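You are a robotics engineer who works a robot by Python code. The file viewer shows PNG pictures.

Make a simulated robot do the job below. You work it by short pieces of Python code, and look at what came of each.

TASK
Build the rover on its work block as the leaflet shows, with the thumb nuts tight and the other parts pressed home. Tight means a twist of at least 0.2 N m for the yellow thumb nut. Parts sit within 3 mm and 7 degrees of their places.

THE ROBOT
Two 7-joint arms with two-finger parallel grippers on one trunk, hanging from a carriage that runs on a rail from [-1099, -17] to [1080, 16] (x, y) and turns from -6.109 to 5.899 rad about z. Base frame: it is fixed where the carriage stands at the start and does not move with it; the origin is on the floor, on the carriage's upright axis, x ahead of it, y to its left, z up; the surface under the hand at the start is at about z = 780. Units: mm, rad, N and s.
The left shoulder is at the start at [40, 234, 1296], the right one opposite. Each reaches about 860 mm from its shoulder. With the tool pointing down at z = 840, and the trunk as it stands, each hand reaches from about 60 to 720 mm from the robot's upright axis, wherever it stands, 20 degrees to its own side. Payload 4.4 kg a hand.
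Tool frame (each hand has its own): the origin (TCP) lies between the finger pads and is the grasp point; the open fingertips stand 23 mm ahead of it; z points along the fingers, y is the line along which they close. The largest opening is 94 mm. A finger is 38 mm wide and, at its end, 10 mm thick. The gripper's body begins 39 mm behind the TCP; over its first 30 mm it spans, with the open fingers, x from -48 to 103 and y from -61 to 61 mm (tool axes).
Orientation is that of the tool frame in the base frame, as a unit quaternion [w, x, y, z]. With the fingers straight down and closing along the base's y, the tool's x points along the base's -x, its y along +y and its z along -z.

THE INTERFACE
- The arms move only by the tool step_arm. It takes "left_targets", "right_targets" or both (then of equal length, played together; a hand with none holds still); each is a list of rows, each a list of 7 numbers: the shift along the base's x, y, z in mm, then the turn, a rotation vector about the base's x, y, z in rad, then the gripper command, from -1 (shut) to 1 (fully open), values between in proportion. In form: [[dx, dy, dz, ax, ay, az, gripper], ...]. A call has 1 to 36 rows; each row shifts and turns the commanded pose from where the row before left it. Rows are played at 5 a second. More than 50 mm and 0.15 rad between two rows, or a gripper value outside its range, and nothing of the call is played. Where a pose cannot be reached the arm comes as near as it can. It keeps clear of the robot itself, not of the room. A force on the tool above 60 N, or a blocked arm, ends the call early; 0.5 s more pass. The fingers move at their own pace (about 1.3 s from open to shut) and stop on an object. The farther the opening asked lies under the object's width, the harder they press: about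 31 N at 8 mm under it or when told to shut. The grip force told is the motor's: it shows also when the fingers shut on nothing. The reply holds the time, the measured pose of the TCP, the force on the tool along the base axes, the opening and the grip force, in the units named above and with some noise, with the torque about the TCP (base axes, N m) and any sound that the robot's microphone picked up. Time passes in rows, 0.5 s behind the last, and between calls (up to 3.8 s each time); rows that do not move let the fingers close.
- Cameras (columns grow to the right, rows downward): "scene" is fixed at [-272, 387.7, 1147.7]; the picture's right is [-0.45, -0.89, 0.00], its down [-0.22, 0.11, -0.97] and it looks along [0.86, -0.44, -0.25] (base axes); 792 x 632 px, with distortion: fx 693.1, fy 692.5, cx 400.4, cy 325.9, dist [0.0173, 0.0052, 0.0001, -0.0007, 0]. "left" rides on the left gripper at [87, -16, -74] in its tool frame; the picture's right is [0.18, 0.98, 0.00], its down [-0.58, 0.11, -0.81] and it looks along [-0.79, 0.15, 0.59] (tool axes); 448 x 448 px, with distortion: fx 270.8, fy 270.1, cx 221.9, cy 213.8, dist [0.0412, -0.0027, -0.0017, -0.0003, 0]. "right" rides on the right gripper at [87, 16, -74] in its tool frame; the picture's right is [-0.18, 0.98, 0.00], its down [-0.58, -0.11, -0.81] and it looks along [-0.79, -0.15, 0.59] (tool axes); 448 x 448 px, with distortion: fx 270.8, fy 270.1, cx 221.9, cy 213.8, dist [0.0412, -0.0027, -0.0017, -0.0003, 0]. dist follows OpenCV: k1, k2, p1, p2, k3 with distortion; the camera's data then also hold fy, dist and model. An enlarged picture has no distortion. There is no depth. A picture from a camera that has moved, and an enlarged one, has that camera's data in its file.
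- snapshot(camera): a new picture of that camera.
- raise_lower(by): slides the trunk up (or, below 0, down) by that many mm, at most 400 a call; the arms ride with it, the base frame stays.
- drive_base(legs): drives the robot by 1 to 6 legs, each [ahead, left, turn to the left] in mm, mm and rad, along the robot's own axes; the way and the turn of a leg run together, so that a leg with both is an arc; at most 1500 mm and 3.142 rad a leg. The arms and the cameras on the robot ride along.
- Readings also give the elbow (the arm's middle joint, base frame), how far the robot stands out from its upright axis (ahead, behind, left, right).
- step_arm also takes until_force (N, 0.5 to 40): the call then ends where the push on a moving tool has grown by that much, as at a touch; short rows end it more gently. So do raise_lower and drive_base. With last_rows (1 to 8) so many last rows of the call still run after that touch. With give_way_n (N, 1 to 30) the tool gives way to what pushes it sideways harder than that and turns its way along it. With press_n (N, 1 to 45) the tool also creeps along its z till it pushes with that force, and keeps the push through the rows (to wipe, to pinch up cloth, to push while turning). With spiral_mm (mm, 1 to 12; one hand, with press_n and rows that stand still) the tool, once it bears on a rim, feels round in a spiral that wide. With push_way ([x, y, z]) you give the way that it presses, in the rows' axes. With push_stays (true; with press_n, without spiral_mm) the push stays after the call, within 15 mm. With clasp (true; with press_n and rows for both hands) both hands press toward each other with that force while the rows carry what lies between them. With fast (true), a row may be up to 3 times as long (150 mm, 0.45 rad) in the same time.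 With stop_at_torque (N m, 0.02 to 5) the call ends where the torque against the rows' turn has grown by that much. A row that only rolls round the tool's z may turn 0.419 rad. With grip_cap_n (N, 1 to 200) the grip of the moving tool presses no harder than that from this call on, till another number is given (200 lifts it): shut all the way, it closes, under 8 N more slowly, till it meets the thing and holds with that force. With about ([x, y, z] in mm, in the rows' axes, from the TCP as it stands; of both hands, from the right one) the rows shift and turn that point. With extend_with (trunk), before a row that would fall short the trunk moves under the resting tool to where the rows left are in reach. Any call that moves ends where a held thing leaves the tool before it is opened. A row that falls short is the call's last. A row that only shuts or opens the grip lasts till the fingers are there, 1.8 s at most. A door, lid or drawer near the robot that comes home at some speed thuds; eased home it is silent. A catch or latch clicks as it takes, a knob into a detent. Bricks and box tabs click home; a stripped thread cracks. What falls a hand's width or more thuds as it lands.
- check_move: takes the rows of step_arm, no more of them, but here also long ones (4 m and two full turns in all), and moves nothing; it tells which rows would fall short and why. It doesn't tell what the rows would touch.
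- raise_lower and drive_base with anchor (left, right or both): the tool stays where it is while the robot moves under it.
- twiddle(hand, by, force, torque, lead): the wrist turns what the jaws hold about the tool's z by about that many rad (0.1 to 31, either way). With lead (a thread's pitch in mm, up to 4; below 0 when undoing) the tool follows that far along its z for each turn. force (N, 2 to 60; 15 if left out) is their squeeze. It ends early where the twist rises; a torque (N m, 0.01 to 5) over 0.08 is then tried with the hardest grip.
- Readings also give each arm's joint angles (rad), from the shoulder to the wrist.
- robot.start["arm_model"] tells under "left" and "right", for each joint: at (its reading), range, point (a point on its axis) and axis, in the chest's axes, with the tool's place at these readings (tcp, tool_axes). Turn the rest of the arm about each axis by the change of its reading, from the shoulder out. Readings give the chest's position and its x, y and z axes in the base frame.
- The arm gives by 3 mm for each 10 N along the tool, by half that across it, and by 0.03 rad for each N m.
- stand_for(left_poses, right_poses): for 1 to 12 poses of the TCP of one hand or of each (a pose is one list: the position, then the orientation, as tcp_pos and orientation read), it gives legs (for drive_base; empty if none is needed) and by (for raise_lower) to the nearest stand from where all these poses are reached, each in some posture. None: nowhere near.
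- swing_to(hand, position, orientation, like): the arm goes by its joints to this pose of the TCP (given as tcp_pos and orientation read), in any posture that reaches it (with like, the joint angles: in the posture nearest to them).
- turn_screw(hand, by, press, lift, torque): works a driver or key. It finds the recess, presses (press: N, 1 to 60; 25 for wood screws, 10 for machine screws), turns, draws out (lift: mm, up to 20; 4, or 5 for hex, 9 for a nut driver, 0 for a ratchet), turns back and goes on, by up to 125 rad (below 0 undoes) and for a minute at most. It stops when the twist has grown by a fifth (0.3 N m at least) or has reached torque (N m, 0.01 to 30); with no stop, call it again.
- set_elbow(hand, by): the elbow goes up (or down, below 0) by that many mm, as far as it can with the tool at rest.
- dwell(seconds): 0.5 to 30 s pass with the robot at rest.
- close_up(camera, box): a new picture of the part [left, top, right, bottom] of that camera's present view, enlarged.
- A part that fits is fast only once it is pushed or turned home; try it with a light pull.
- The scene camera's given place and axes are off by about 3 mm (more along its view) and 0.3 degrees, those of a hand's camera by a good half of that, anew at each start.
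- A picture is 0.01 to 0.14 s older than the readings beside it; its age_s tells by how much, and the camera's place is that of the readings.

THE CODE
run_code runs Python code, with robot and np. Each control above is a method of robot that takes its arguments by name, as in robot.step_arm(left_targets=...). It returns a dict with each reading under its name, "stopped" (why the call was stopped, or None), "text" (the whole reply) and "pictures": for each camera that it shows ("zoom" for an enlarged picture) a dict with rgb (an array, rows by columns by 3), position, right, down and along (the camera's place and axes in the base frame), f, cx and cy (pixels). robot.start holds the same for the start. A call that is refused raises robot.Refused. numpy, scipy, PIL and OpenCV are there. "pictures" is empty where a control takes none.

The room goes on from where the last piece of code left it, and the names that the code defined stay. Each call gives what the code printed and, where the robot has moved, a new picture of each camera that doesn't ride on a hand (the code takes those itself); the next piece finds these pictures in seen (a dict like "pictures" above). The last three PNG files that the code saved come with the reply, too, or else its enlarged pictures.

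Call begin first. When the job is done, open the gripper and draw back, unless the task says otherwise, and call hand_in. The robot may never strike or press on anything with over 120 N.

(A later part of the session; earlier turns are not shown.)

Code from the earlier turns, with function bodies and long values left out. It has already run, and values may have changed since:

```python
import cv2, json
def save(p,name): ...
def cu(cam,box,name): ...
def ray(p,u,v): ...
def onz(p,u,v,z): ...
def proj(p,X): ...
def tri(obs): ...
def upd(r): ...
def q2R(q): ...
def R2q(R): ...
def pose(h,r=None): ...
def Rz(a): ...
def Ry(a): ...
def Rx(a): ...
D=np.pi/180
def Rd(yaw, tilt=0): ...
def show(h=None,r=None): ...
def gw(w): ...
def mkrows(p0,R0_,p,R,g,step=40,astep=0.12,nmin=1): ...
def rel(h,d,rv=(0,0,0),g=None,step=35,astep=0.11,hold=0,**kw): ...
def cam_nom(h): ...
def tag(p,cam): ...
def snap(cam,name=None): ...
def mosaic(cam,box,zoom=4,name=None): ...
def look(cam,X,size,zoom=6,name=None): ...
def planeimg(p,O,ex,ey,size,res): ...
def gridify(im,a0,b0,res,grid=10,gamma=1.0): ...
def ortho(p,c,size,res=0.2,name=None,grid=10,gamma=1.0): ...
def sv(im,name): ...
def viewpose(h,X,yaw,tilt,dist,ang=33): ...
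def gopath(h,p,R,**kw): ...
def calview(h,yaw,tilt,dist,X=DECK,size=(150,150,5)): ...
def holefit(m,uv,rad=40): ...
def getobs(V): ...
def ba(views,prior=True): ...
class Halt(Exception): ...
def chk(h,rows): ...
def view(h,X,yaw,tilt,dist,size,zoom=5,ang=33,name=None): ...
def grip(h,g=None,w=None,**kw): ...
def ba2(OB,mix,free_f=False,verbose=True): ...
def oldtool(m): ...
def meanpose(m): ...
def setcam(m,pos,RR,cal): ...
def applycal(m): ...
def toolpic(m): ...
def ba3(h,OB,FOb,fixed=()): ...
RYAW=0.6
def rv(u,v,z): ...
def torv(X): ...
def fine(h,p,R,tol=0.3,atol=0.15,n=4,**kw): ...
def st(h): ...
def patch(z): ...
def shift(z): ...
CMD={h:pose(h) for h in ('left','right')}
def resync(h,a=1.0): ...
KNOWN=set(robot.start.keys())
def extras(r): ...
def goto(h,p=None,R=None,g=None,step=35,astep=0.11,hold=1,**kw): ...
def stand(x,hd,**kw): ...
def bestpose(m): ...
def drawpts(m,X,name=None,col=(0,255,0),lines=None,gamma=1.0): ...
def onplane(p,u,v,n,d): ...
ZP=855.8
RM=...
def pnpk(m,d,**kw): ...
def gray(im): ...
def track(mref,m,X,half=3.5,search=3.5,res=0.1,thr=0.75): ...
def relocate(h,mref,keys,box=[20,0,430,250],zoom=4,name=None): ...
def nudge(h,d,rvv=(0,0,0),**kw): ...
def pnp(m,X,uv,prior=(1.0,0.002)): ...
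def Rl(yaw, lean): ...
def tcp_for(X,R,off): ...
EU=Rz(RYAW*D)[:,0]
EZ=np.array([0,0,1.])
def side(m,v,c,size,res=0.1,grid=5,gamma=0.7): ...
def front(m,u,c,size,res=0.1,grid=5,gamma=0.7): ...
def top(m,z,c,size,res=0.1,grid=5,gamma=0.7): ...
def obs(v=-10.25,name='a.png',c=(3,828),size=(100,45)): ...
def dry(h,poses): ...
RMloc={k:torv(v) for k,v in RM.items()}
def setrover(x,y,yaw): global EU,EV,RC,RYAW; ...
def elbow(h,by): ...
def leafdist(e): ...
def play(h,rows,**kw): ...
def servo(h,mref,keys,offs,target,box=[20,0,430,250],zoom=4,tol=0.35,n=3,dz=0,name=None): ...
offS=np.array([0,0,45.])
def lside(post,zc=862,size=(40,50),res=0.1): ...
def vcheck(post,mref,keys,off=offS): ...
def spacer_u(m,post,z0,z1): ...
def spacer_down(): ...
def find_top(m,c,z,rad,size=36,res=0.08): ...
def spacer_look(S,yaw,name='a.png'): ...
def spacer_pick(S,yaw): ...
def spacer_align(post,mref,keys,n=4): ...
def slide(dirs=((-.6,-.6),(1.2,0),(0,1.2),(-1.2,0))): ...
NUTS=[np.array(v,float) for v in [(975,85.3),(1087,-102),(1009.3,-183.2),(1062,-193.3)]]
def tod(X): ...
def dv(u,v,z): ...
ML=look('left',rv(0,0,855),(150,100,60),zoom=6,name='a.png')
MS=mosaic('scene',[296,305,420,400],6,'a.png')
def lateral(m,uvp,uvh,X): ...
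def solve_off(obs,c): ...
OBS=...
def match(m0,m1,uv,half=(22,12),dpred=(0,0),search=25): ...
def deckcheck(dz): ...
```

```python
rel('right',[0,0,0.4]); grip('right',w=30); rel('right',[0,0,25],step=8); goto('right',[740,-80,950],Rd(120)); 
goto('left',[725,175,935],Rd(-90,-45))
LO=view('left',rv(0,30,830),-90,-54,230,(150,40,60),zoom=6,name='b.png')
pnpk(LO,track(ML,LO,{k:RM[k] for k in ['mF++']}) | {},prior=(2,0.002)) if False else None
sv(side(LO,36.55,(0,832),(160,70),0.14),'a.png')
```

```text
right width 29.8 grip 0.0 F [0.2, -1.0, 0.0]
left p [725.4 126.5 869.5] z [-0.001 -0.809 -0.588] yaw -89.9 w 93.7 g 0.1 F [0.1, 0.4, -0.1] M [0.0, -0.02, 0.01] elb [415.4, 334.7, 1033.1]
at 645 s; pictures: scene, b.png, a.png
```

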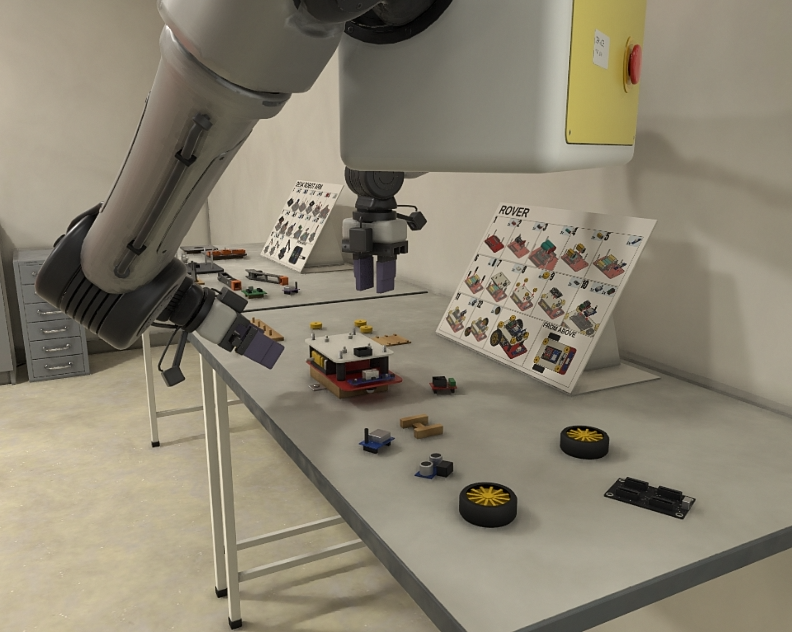

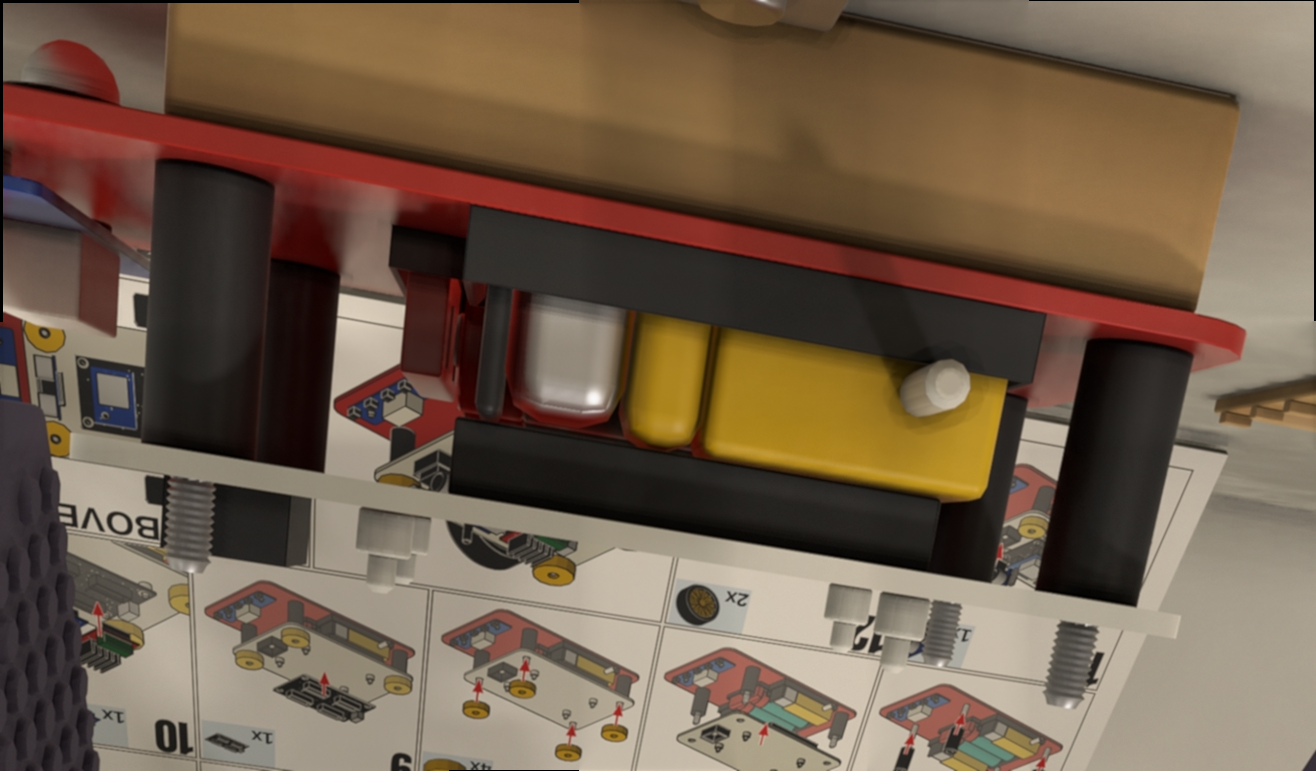

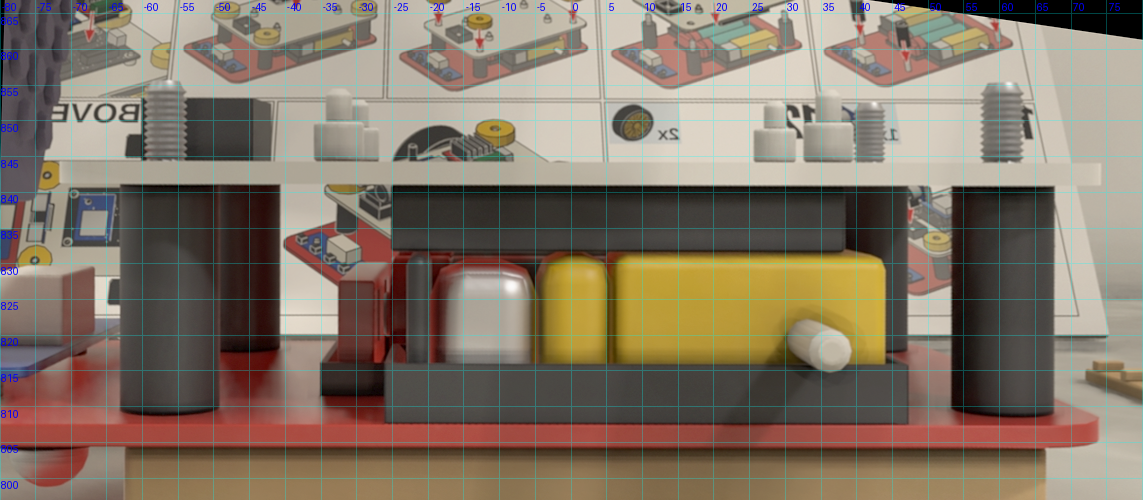

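```python
sv(side(LO,36.55,(59.5,850),(16,18),0.025,grid=1),'c.png')
goto('left',[725,175,935],Rd(-90,-45)); goto('right',[740,-100,960],Rd(120)); stand(520,0.62)
NL=view('left',[975,85,788],-90,-42,180,(30,30,20),zoom=6,name='b.png')
im=gridify(planeimg(NL,[975,85.3,788],[1,0,0],[0,0,1],(40,30),0.05),975,788,0.05,2,0.8); sv(im,'a.png')
```

```text
stand [522.3, 9.0, 0.616] None
left p [977.  142.1 838. ] z [-0.004 -0.67  -0.742] yaw -90.2 w 93.7 g 0.0 F [0.6, 0.3, 0.4] M [-0.01, 0.03, 0.03] elb [671.8, 339.4, 1040.1]
at 651 s; pictures: scene, c.png, b.png, a.png
```

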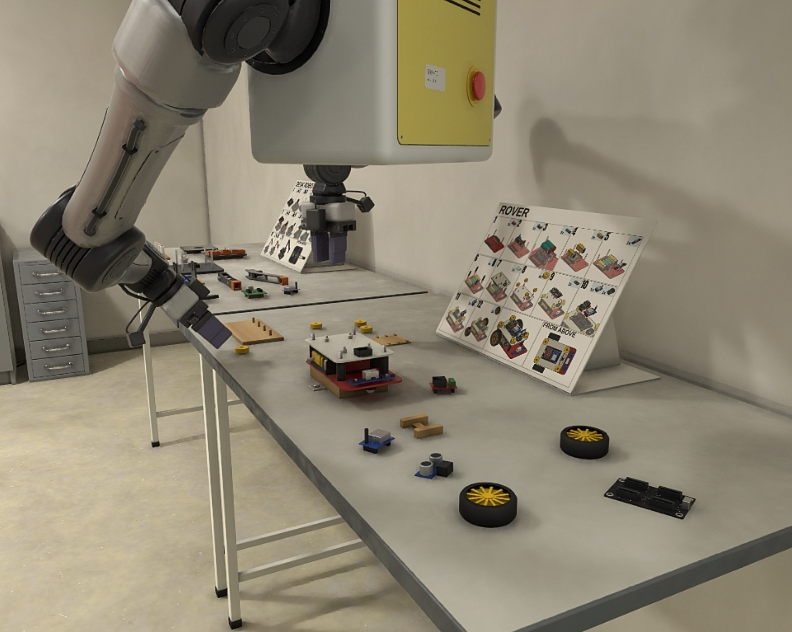

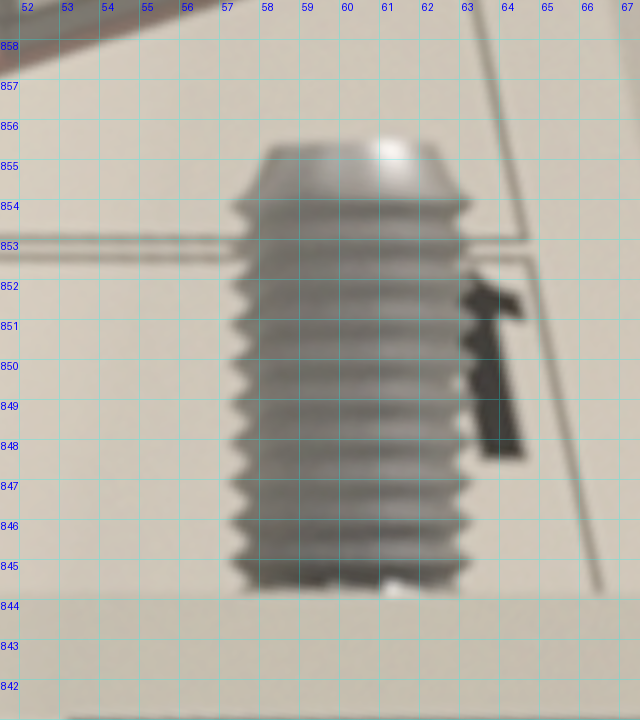

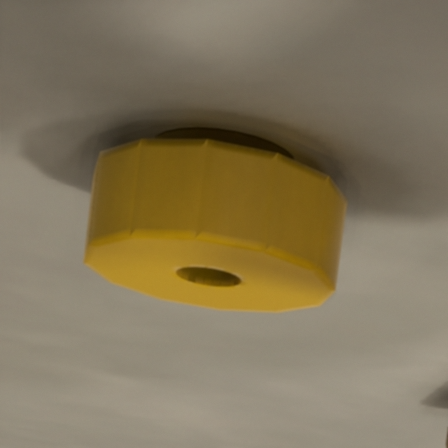

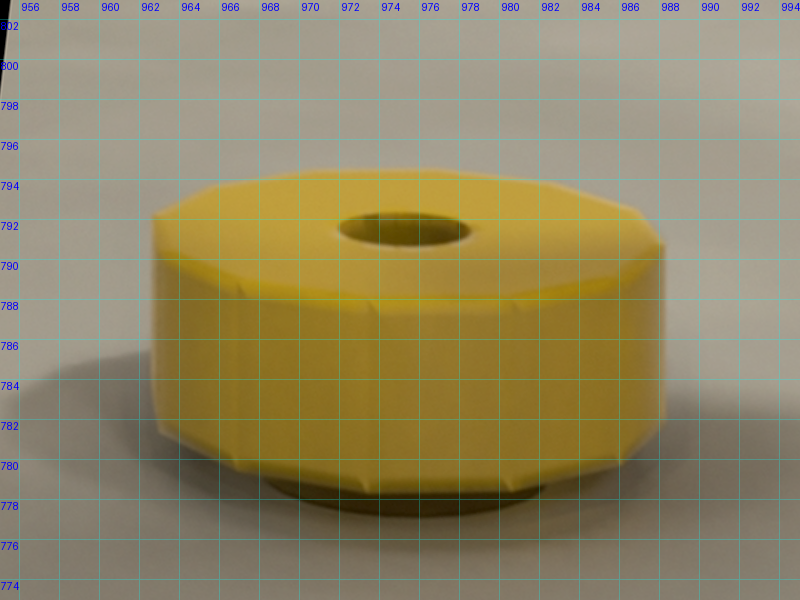

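```python
goto('left',[975,190,900],Rd(-90,-42)); goto('left',[930,260,990],Rd(-90,-30))
def nut_look(h,N,yaw,name='a.png'):
    grip(h,w=40); goto(h,[*N,850],Rd(yaw)); show(h)
    m=look(h,[*N,788],(36,36,14),zoom=5); 
    im=planeimg(m,[*N,792.3],[1,0,0],[0,1,0],40,0.08); g=gray(im); mask=(g<0.45*np.percentile(g,80)).astype(np.uint8)
    yy,xx=np.mgrid[:500,:500]; mask[np.hypot(xx-250,yy-250)>115]=0
    n,lab,st_,cen=cv2.connectedComponentsWithStats(mask); i=1+np.argmax(st_[1:,4]); x0,y0,w,hh=st_[i,:4]
    c=np.array([N[0]+(x0+w/2-250)*.08,N[1]-(y0+hh/2-250)*.08]); print('nut at',c,'bore',w*.08,hh*.08)
    ortho(m,[*c,792.3],(36,36),0.08,name,gamma=0.9,grid=2); return c
goto('right',[960,20,930],Rd(180)); goto('right',[*NUTS[0],900],Rd(180)); N=nut_look('right',NUTS[0],180)
```

```text
right width 39.4 grip 0.0 F [-0.5, -0.1, 0.2]
right p [974.5  84.9 850.8] z [ 0.004  0.002 -1.   ] yaw -179.9 w 39.4 g 0.0 F [-0.6, 0.1, 0.8] M [0.0, -0.02, 0.02] elb [1033.7, -206.9, 1146.2]
nut at [975.    86.46] bore 5.92 6.16
at 660 s; pictures: scene, a.png
```

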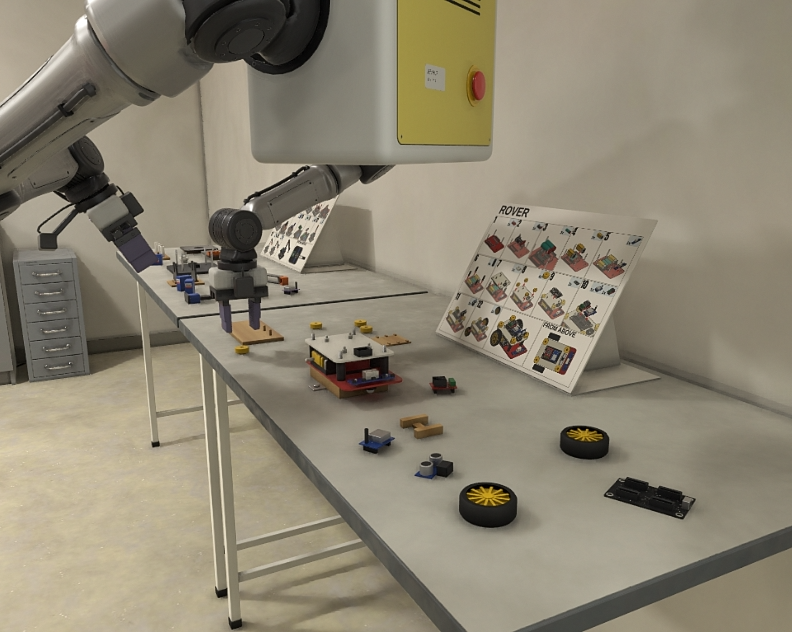

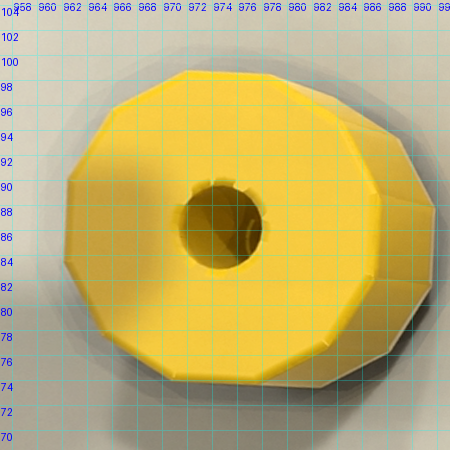

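```python
def nut_pick(h,N,yaw):
    goto(h,[*N,830],Rd(yaw)); grip(h,w=34); goto(h,[*N,808.3],Rd(yaw),step=4,until_force=4); show(h)
    r=grip(h,g=-1,grip_cap_n=20); assert 23<r[h+'_width']<26.5
    rel(h,[0,0,25],step=8); goto(h,[*N,925],Rd(yaw))
nut_pick('right',np.array([974.8,86.3]),177.3)
goto('right',[970,-40,930],Rd(180)); stand(335,0.62)
offN=np.array([0,0,28.5]); Rk=Rd(180+RYAW)
goto('right',tcp_for(RM['pR-']+[0,0,28],Rk,offN),Rk); goto('right',tcp_for(RM['pR-']+[0.5,-1.5,18],Rk,offN),Rk,step=8)
p,R_=viewpose('left',rv(0,0,856),-90,-42,310); goto('left',p,R_); show()
ML=look('left',rv(0,0,858),(135,85,56),zoom=6,name='a.png')
MR=mosaic('right',[60,0,400,250],4,'b.png')
```

```text
right width 33.6 grip 0.1 F [0.4, 0.3, 0.2]
right p [974.4  87.9 809. ] z [ 0. -0. -1.] yaw 177.4 w 33.6 g 0.1 F [-0.7, 0.5, -0.3] M [-0.02, -0.01, -0.01] elb [1023.6, -195.1, 1128.7]
right width 25.3 grip 19.0 F [-0.8, -0.4, -0.4]
stand [334.9, 10.8, 0.619] None
left p [723.  160.2 940.9] z [ 0.    -0.67  -0.742] yaw -90.0 w 93.7 g 0.3 F [0.9, 0.3, -0.4] M [0.01, -0.01, 0.01] elb [432.9, 420.3, 1046.5]
right p [785.5 -60.3 900.9] z [-0.002  0.002 -1.   ] yaw -179.2 w 25.3 g 18.4 F [0.6, 0.4, 0.1] M [0.01, 0.02, -0.01] elb [814.7, -353.3, 1209.9]
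at 675 s; pictures: scene, a.png, b.png
```

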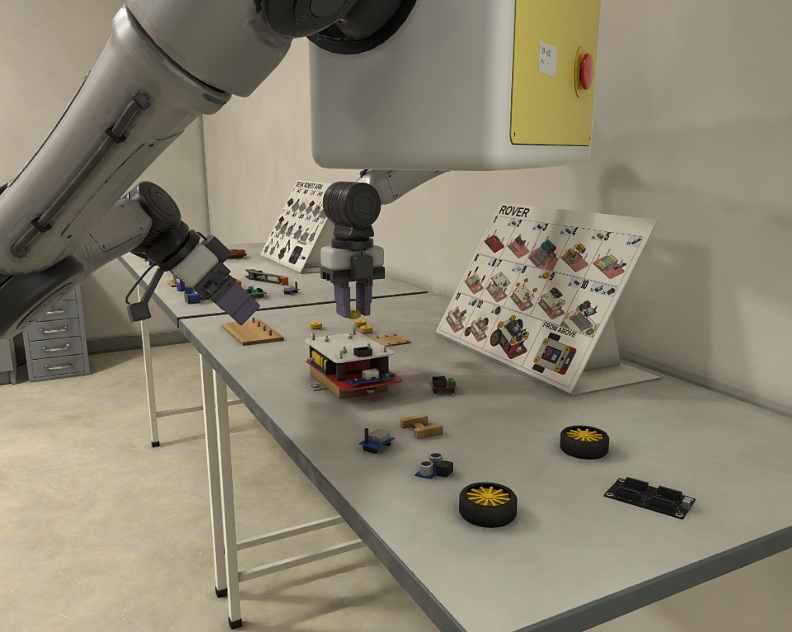

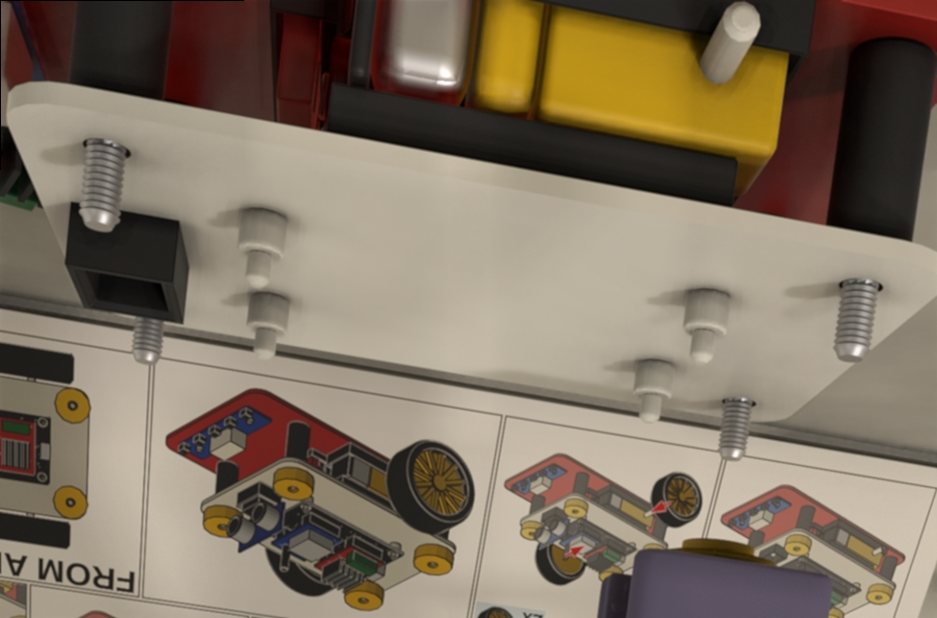

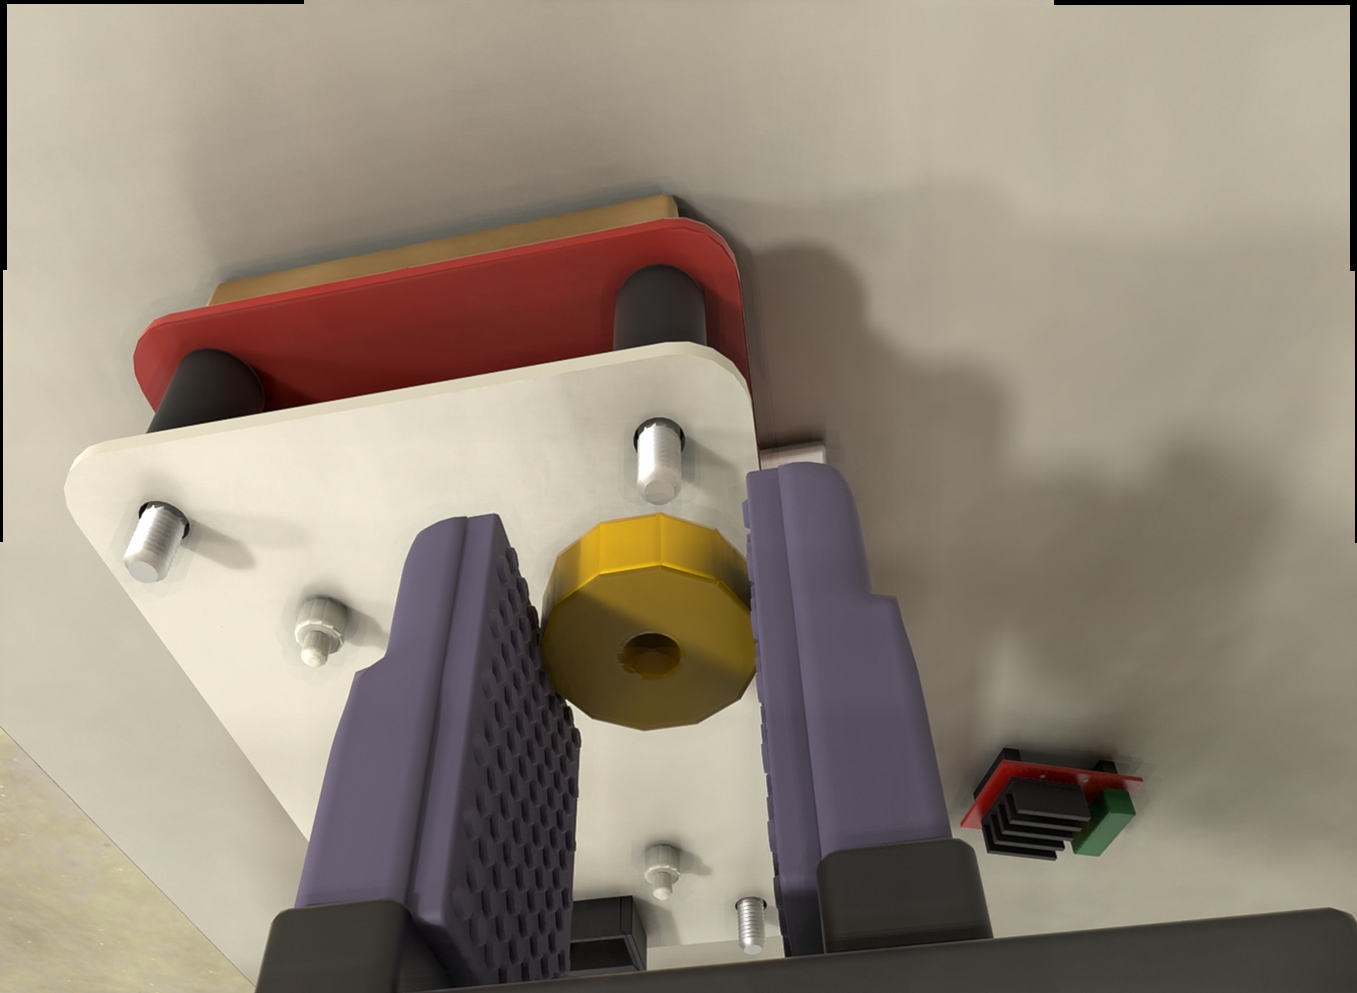

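```python
for k,v in {'dF+':(-35.3,20.6,854.9),'dF-':(-35.3,-20.6,854.9),'dR+':(37.6,20.6,854.9),'dR-':(37.6,-20.6,854.9),
 'hF+':(-58,36.55,844.4),'hF-':(-58,-36.55,844.4),'hR+':(58.7,36.55,844.4),'hR-':(58.7,-36.55,844.4)}.items(): RMloc[k]=np.array(v,float); RM[k]=rv(*v)
pnpk(ML,{'pF+':(99,226),'pF-':(145,360),'pR+':(850,356),'pR-':(731,456),'dF+':(256,287),'dR+':(700,359),'dR-':(648,419)},prior=(2,0.002)); ML0=ML
p,R=pnpk(MR,{'pR-':(658,493),'pR+':(145,571),'pF-':(753,949),'dR+':(313,659),'dF-':(662,894)},prior=(2,0.002)); MRr=MR
t=toolpic(MR)
for z in (16,16.7,17.4): print(z,[onplane(t,*uv,[0,0,1],z).round(2) for uv in [(662,567),(645,729),(651,655)]])
print(torv(p+R@offN))
sv(side(ML,-36.55,(58.35,866),(50,36),0.07,grid=2),'a.png')
```

```text
pnp shift [-1.44 -1.18 -0.53] [ 0.04 -0.04  0.07] res [0.32 0.21 0.55 0.16 0.95 0.15 0.44]
tool in rover [ -1.9 182.7 940. ] rot [-90.75 -42.1    0.57] cmd [  1.57 184.94 939.89]
pnp shift [-1.81  1.07  1.51] [ 0.06 -0.03  0.12] res [0.18 0.35 0.13 0.27 0.09]
tool in rover [ 57.71 -35.82 902.87] rot [-179.73   -0.09   -0.16] cmd [ 58.72 -37.8  902.27]
16 [array([13.57,  3.64, 16.  ]), array([-10.26,  -2.78,  16.  ]), array([ 1.62,  0.22, 16.  ])]
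16.7 [array([13.  ,  3.54, 16.7 ]), array([-11.  ,  -2.92,  16.7 ]), array([ 0.97,  0.09, 16.7 ])]
17.4 [array([12.44,  3.45, 17.4 ]), array([-11.75,  -3.07,  17.4 ]), array([ 0.31, -0.03, 17.4 ])]
[ 57.662 -35.74  874.372]
at 675 s; pictures: a.png
```

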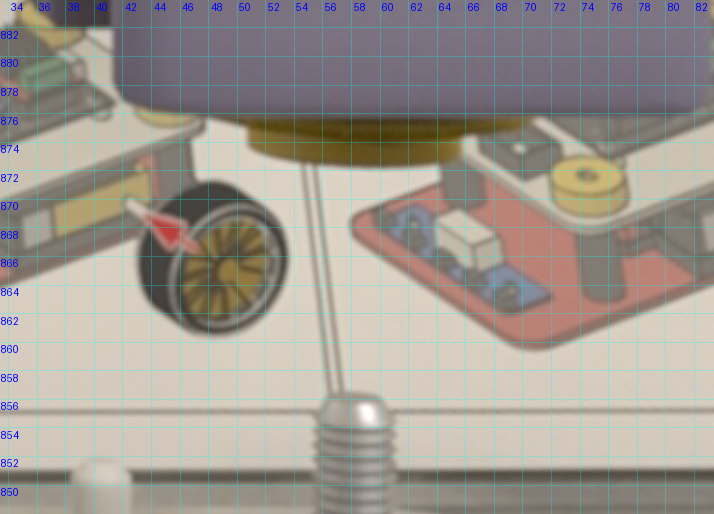

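```python
def hub_u(m,post,zb):
    u0,v0,_=RMloc[post]; res=0.08
    im=planeimg(m,rv(u0,v0,zb+0.3),EU,EZ,(26,1.0),res).astype(np.float32).mean(0)
    s=cv2.GaussianBlur(((im[:,0]-im[:,2])/(im[:,0]+10))[None],(0,0),1.2)[0]; dg=np.gradient(s); n=int(15/res)
    sc=[dg[i-6:i+7].max()-dg[i+n-6:i+n+7].min() for i in range(7,len(s)-n-7)]; i=int(np.argmax(sc))+7
    a=i-6+dg[i-6:i+7].argmax(); b=i+n-6+dg[i+n-6:i+n+7].argmin(); print('  hub width %.1f'%((b-a)*res))
    return u0+((a+b)/2-(len(s)-1)/2)*res
def lside2(post,keys,zc=858):
    u0,v0,_=RMloc[post]; m=look('left',rv(0,0,858),(135,85,56),zoom=6)
    d=track(ML0,m,{k:RM[k] for k in keys},half=4,search=5); pnpk(m,d,prior=(2,0.002))
    return m,side(m,v0,(u0,zc),(50,36),0.08,grid=2)
LK=['hF+','hR+','dF+','dR+','dR-','pF+','pR+']
def nut_align(post,mref,keys,off,lk=LK,n=5):
    u0,v0,_=RMloc[post]
    for i in range(n):
        m,im=lside2(post,lk); mm,c=vcheck(post,mref,keys,off); zb=c[2]
        u=hub_u(m,post,zb); print('  left u %.2f own u %.2f'%(u,c[0]))
        if abs(u-c[0])>1.6: u=c[0]
        e=np.array([u0-(u+c[0])/2,v0-c[1],0]); print('  err',e.round(2),'gap %.1f'%(zb-ZP))
        if np.linalg.norm(e)<0.65 and zb-ZP<4.5: break
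        nudge('right',e*0.85+[0,0,-max(0,zb-ZP-3)])
    r=rel('right',[0,0,-(zb-ZP)-8],step=0.8,until_force=2); show('right'); mm,c=vcheck(post,mref,keys,off)
    m,im2=lside2(post,lk); sv(np.hstack([im,im2]),'a.png'); return r
r=nut_align('pR-',MRr,['pR+','pF-','dR+','dF-','hR+'],np.array([0.7,0,29.0]))
```

```text
pnp shift [-1.17 -1.08 -0.6 ] [ 0.01 -0.01 -0.  ] res [0.01 0.04 0.05 0.01 0.05 0.05 0.04]
tool in rover [ -1.63 182.79 939.94] rot [-90.8  -42.14   0.53] cmd [  1.57 184.94 939.89]
pnp shift [-1.7   0.94  1.83] [ 0.01 -0.    0.01] res [0.06 0.03 0.04]
tool in rover [ 57.81 -35.95 903.19] rot [-179.84   -0.12   -0.11] cmd [ 58.72 -37.8  902.27]
own cam: bottom at [ 58.45 -35.89 874.19]
  hub width 14.8
  left u 58.15 own u 58.45
  err [ 0.05 -0.66  0.  ] gap 18.4
pnp shift [-1.43 -1.48 -0.84] [-0.   -0.01 -0.01] res [0.05 0.06 0.02 0.04 0.06 0.04 0.04]
tool in rover [ -2.25 182.55 939.71] rot [-90.7  -42.13   0.48] cmd [  1.57 184.94 939.89]
pnp shift [-1.5   1.14  1.52] [0. 0. 0.] res [0.08 0.04 0.09]
tool in rover [ 56.5  -37.04 887.87] rot [-179.83   -0.12   -0.03] cmd [ 58.72 -38.38 886.8 ]
own cam: bottom at [ 57.14 -37.02 858.87]
  hub width 15.0
  left u 56.59 own u 57.14
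  err [1.49 0.47 0.  ] gap 3.1
pnp shift [-1.38 -1.18 -0.66] [ 0.01 -0.03 -0.02] res [0.02 0.07 0.03 0.07 0.06 0.07 0.03]
tool in rover [ -1.89 182.9  939.95] rot [-90.74 -42.12   0.52] cmd [  1.57 184.94 939.89]
Traceback (most recent call last):
  File "code34", line 11, in pnp
    x=least_squares(res,x,x_scale=[1,1,1,.003,.003,.003]).x; e=np.linalg.norm(err(x),axis=1); w=1/np.sqrt(1+(e/0.35)**2)
      ~~~~~~~~~~~~~^^^^^^^^^^^^^^^^^^^^^^^^^^^^^^^^^^^^^^
  File "code34", line 8, in res
    def res(x): return np.r_[(err(x)*w[:,None]).ravel()/0.2,x[:3]/prior[0],x[3:]/prior[1]]
                              ~~~^^^
  File "code34", line 7, in err
    c=cam(x); return (proj(c,X)-uv)*(np.linalg.norm(X-c['position'],axis=1)/c['f'])[:,None]
                      ~~~~^^^^^
  File "code5", line 15, in proj
    X=np.atleast_2d(np.array(X,float))-np.array(p['position'])
      ~~~~~~~~~~~~~~~~~~~~~~~~~~~~~~~~^~~~~~~~~~~~~~~~~~~~~~~~
ValueError: operands could not be broadcast together with shapes (1,0) (3,)
at 676 s; pictures: scene, 2035_zoom.png, 2036_zoom.png, 2037_zoom.png
```

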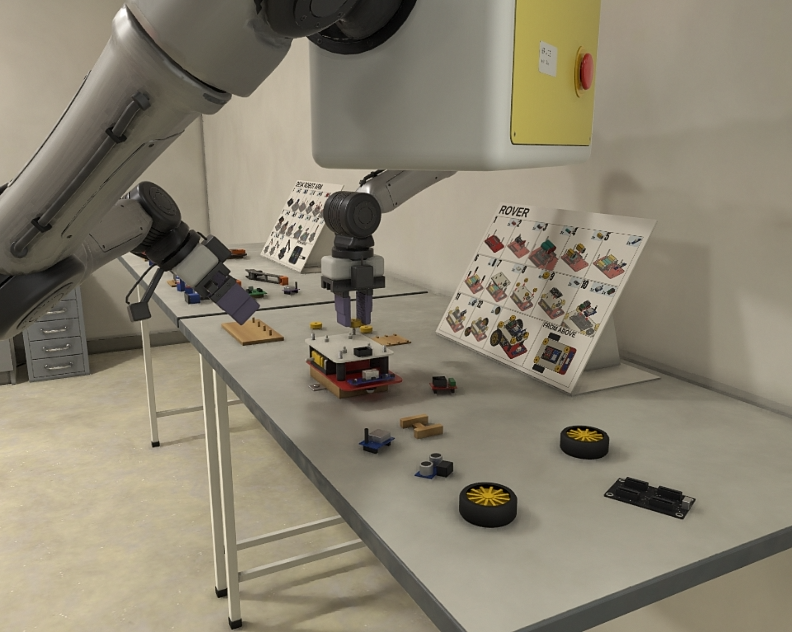

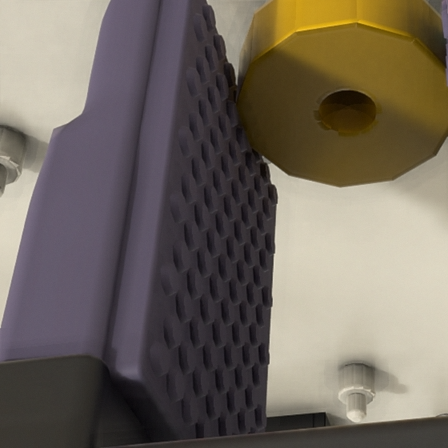

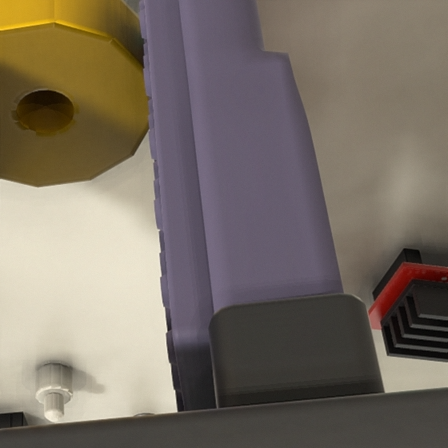

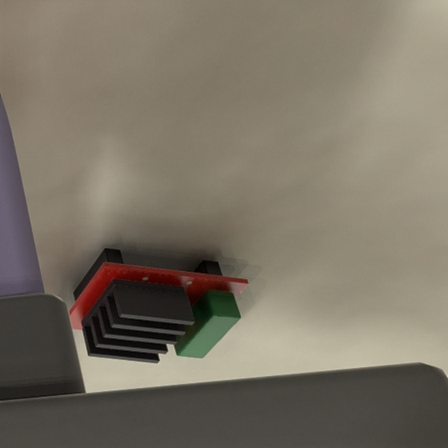

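```python
def vcheck(post,mref,keys,off=offS,h='right'):
    m=mosaic(h,[60,0,400,250],4); d=track(mref,m,{k:RM[k] for k in keys},search=6.5,thr=0.7)
    if len(d)<2: save(m,'b.png'); raise Halt('no features %s'%d)
    p,R=pnpk(m,d,prior=(2,0.002)); c=torv(p+R@off); print('own cam: bottom at',c.round(2),list(d)); return m,c
r=nut_align('pR-',MRr,['pR+','pF-','dR+','dF-','hR+','hR-'],np.array([0.7,0,29.0]))
```

```text
pnp shift [-1.38 -1.18 -0.66] [ 0.01 -0.03 -0.02] res [0.02 0.07 0.03 0.07 0.06 0.07 0.03]
tool in rover [ -1.89 182.9  939.95] rot [-90.74 -42.12   0.52] cmd [  1.57 184.94 939.89]
pnp shift [-1.92  0.42  2.51] [0.01 0.01 0.01] res [0.09 0.06 0.02 0.02]
tool in rover [ 57.98 -36.63 887.74] rot [-179.86   -0.14   -0.11] cmd [ 59.97 -37.85 886.42]
own cam: bottom at [ 58.61 -36.57 858.74] ['pR+', 'dR+', 'dF-', 'hR+']
  hub width 14.9
  left u 58.27 own u 58.61
  err [-0.09  0.02  0.  ] gap 2.9
right p [787.9 -61.5 876.8] z [-0.002  0.002 -1.   ] yaw -179.2 w 25.3 g 18.3 F [-0.7, -1.5, 1.7] M [0.0, 0.01, -0.02] elb [815.4, -348.8, 1197.1]
pnp shift [-3.14  1.08  0.43] [ 0.01 -0.01  0.02] res [0.21 0.19 0.04]
tool in rover [ 58.2  -36.57 877.37] rot [-179.86   -0.14   -0.07] cmd [ 60.62 -37.97 875.88]
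own cam: bottom at [ 58.83 -36.53 848.37] ['pR+', 'dR+', 'hR+']
pnp shift [-1.52 -1.09 -0.7 ] [-0.   -0.08 -0.01] res [0.07 0.16 0.33 0.35 1.55 0.22 0.35]
tool in rover [ -2.03 182.89 939.92] rot [-90.76 -42.14   0.58] cmd [  1.57 184.94 939.89]
at 679 s; pictures: scene, a.png
```

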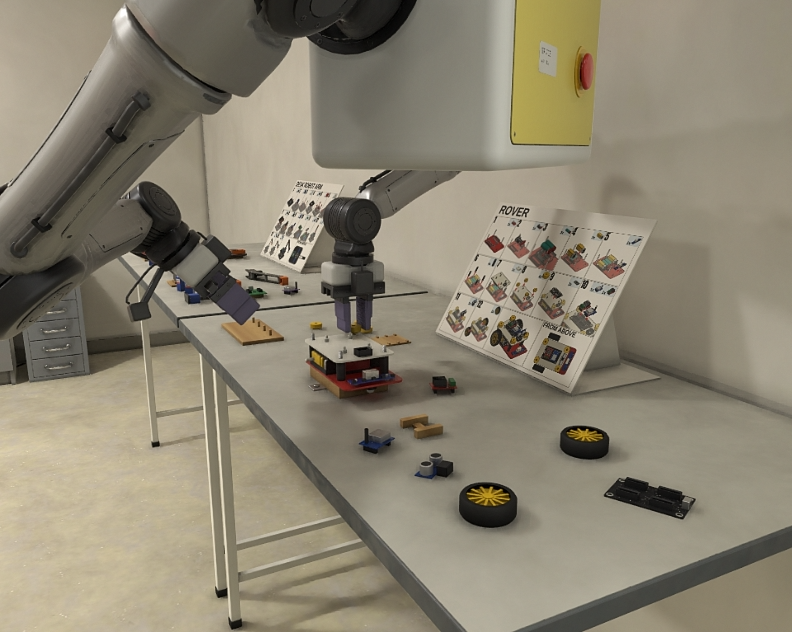

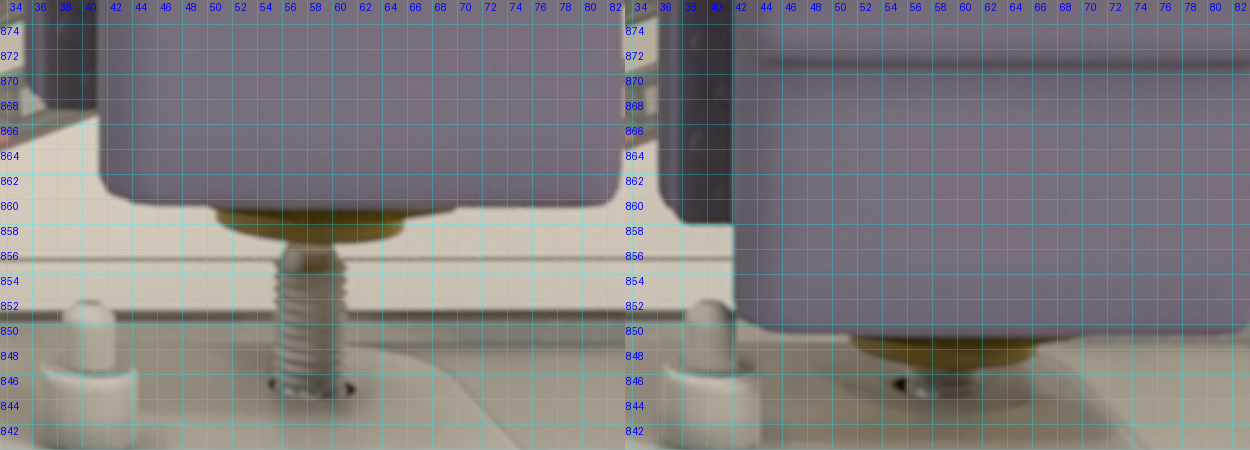

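```python
grip('right',w=31); rel('right',[0,0,22],step=6,hold=1)
m,im=lside2('pR-',LK,zc=853); sv(im,'a.png'); mm=mosaic('right',[120,40,330,220],4,'b.png')
```

```text
right width 31.0 grip 0.0 F [-0.1, 0.0, -0.7]
pnp shift [-1.51 -1.12 -0.6 ] [ 0.01 -0.07  0.02] res [0.05 0.24 0.38 0.28 0.23 0.26 0.4 ]
tool in rover [ -2.02 182.87 939.97] rot [-90.74 -42.13   0.58] cmd [  1.57 184.94 939.89]
at 681 s; pictures: scene, a.png, b.png
```

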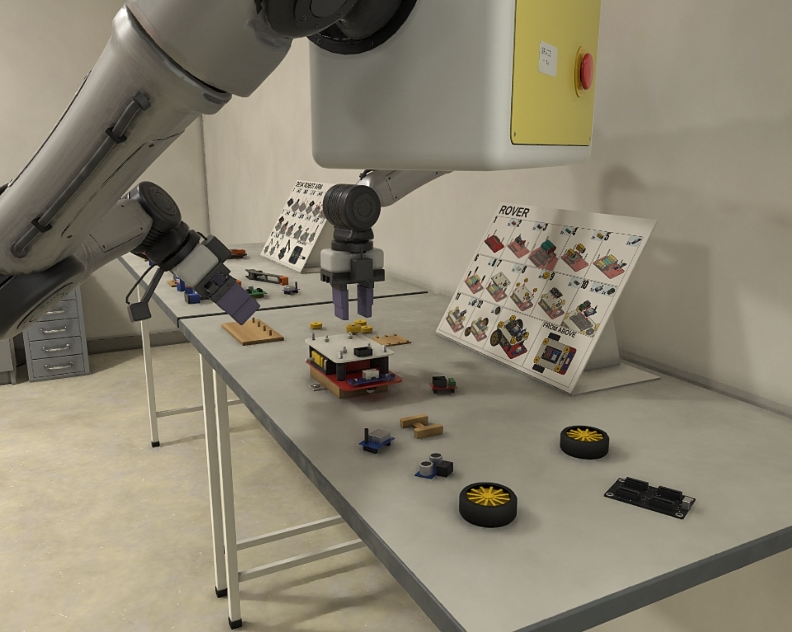

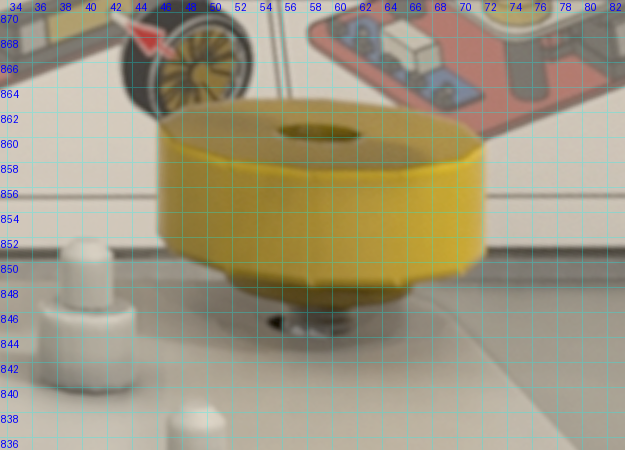

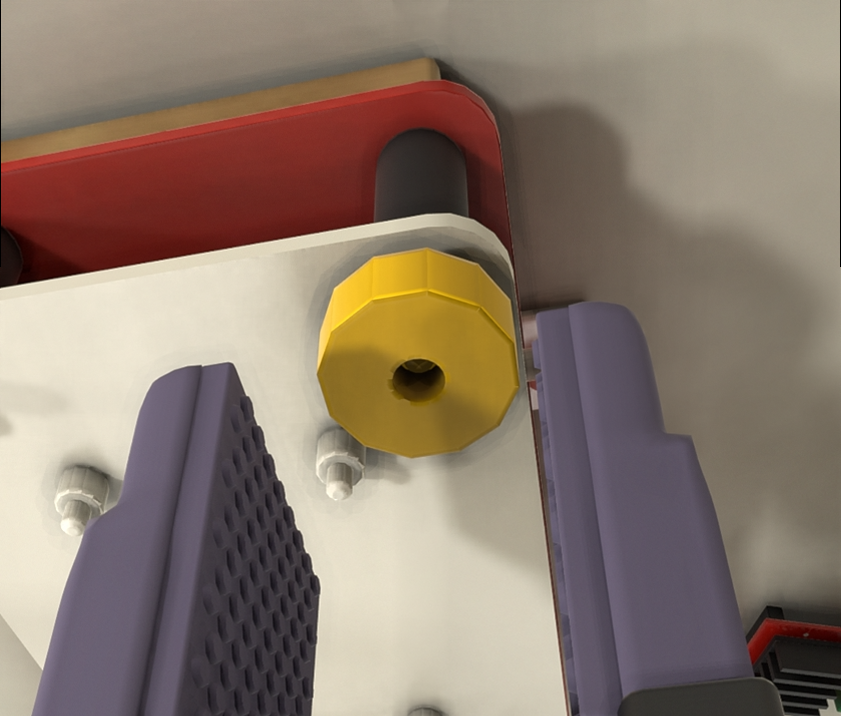

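```python
def arc_rows(h,C,e,yaw0,yaw1,dz,g,astep=0.14):
    "rows that turn about the vertical through C; the nut sits at tool x=-e"
    n=int(np.ceil(abs(yaw1-yaw0)*D/astep-1e-9)); rows=[]; pp=None
    for i in range(n+1):
        y=yaw0+(yaw1-yaw0)*i/n; p=-Rd(y)@np.array([-e,0,0.])
        if pp is not None: d=p-pp; rows.append([float(d[0]),float(d[1]),dz/n,0,0,float((yaw1-yaw0)*D/n),g])
        pp=p
    return rows
def npose(C,e,yaw,z): R=Rd(yaw); return np.array([C[0],C[1],z])-R@np.array([-e,0,0.]),R
def curyaw(h,near):
    R=CMD[h][1]; y=np.degrees(np.arctan2(-R[0,1],R[1,1])); return near+(y-near+180)%360-180
def hold(h,tip,R,F=12,via=None):
    if via is not None: goto(h,*via)
    grip(h,g=-1)
    goto(h,tcp_for(tip+[0,0,45],R,[0,0,23]),R); goto(h,tcp_for(tip+[0,0,9],R,[0,0,23]),R,step=12)
    r=rel(h,[0,0,-14],step=1.2,until_force=2.5); assert r['stopped']
    r=play(h,[[0,0,0,0,0,0,-1]]*8,check=False,press_n=F,push_way=[0,0,-1],push_stays=True); show(h)
def extras(r):
    ex=[(k+': '+str(v) if v!='' else k) for k,v in r.items() if k not in KNOWN and 'joints allow' not in k and 'stops so far' not in k and 'mean force' not in k and 'still pressing' not in k and not k.startswith('stopped')]
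    if ex: print('  >>',ex)
REF=mosaic('scene',[296,305,420,400],6)
RH=Rl(0.7,-15); print(RH[:,2])
hold('left',rv(-56,-3,855),RH,F=12,via=([690,130,950],Rd(-40)))
S=mosaic('scene',[296,305,420,400],6,'a.png')
```

```text
[ 0.003 -0.259 -0.966]
left width 0.1 grip 1.5 F [-0.1, 1.1, -0.1]
STOPPED: stopped in row 8 (left hand): the force on the tool changed by as much as was asked; the commanded pose now lies on the row's line, as far along as th
left p [669.6 -23.9 877.3] z [ 0.005 -0.262 -0.965] yaw 0.6 w 0.1 g 0.8 F [-2.5, 1.5, 11.8] M [0.06, 0.08, 0.03] elb [454.1, 260.6, 993.7]
at 694 s; pictures: scene, a.png
```

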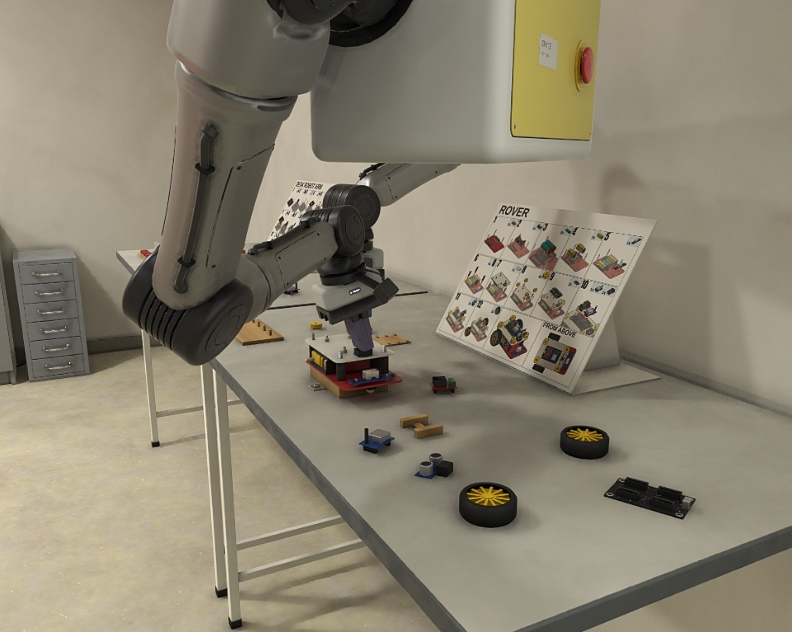

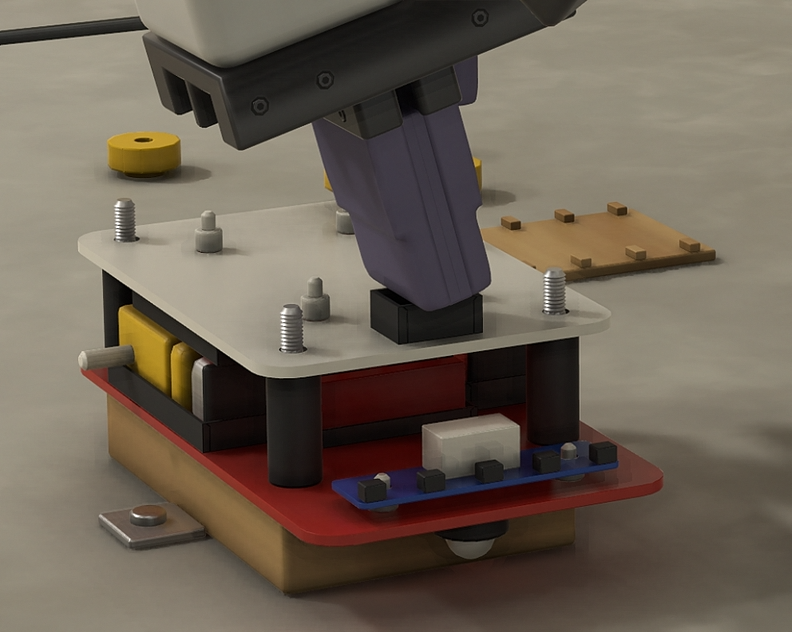

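```python
C=rv(58.35+1.9,-36.55-1.3,0)[:2]; E=12.5; GO=gw(32.5)
p,R=npose(C,E,180.7,897); goto('right',p,R,g=GO)
p,R=npose(C,E,180.7,875.3); goto('right',p,R,step=4,until_force=3); show()
r=grip('right',g=-1,grip_cap_n=8); r=upd(robot.dwell(seconds=0.6)); print(r['right_mean force'],r['right_moment'],r['left_mean force'])
m1=mosaic('right',[140,90,320,250],4)
rows=arc_rows('right',C,E,180.7,82.7,-0.9,-1)
r=play('right',rows+[[0,0,0,0,0,0,-1]]*3,stop_at_torque=0.15); show(); print(r.get('right_mean force'))
m2=mosaic('right',[140,90,320,250],4); sv(np.hstack([m1['rgb'][:630],m2['rgb'][:630]]),'a.png')
```

```text
left p [669.8 -24.1 877.3] z [ 0.005 -0.262 -0.965] yaw 0.6 w 0.1 g 1.6 F [-1.5, 0.8, 11.3] M [0.05, 0.06, 0.03] elb [454.1, 260.6, 993.7]
right p [798.  -62.  875.4] z [-0.004  0.002 -1.   ] yaw -179.2 w 32.0 g 0.1 F [0.2, 0.3, -0.1] M [-0.01, 0.02, -0.03] elb [817.2, -345.5, 1200.4]
right width 25.6 grip 7.6 F [-0.9, -0.5, -0.2]
[-1.06, 0.01, 0.17] [-0.03, 0.0, 0.03] [-1.41, 0.97, 11.19]
left p [670.1 -24.3 877.3] z [ 0.005 -0.262 -0.965] yaw 0.6 w 0.1 g 1.0 F [-3.4, -0.1, 10.4] M [0.05, 0.11, -0.01] elb [454.1, 260.6, 993.7]
right p [785.9 -72.7 874.9] z [ 0.     0.003 -1.   ] yaw 82.8 w 25.6 g 7.2 F [1.7, -0.4, 2.4] M [0.03, -0.05, -0.02] elb [797.9, -362.7, 1185.6]
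[2.05, 0.04, 2.91]
at 702 s; pictures: scene, a.png
```

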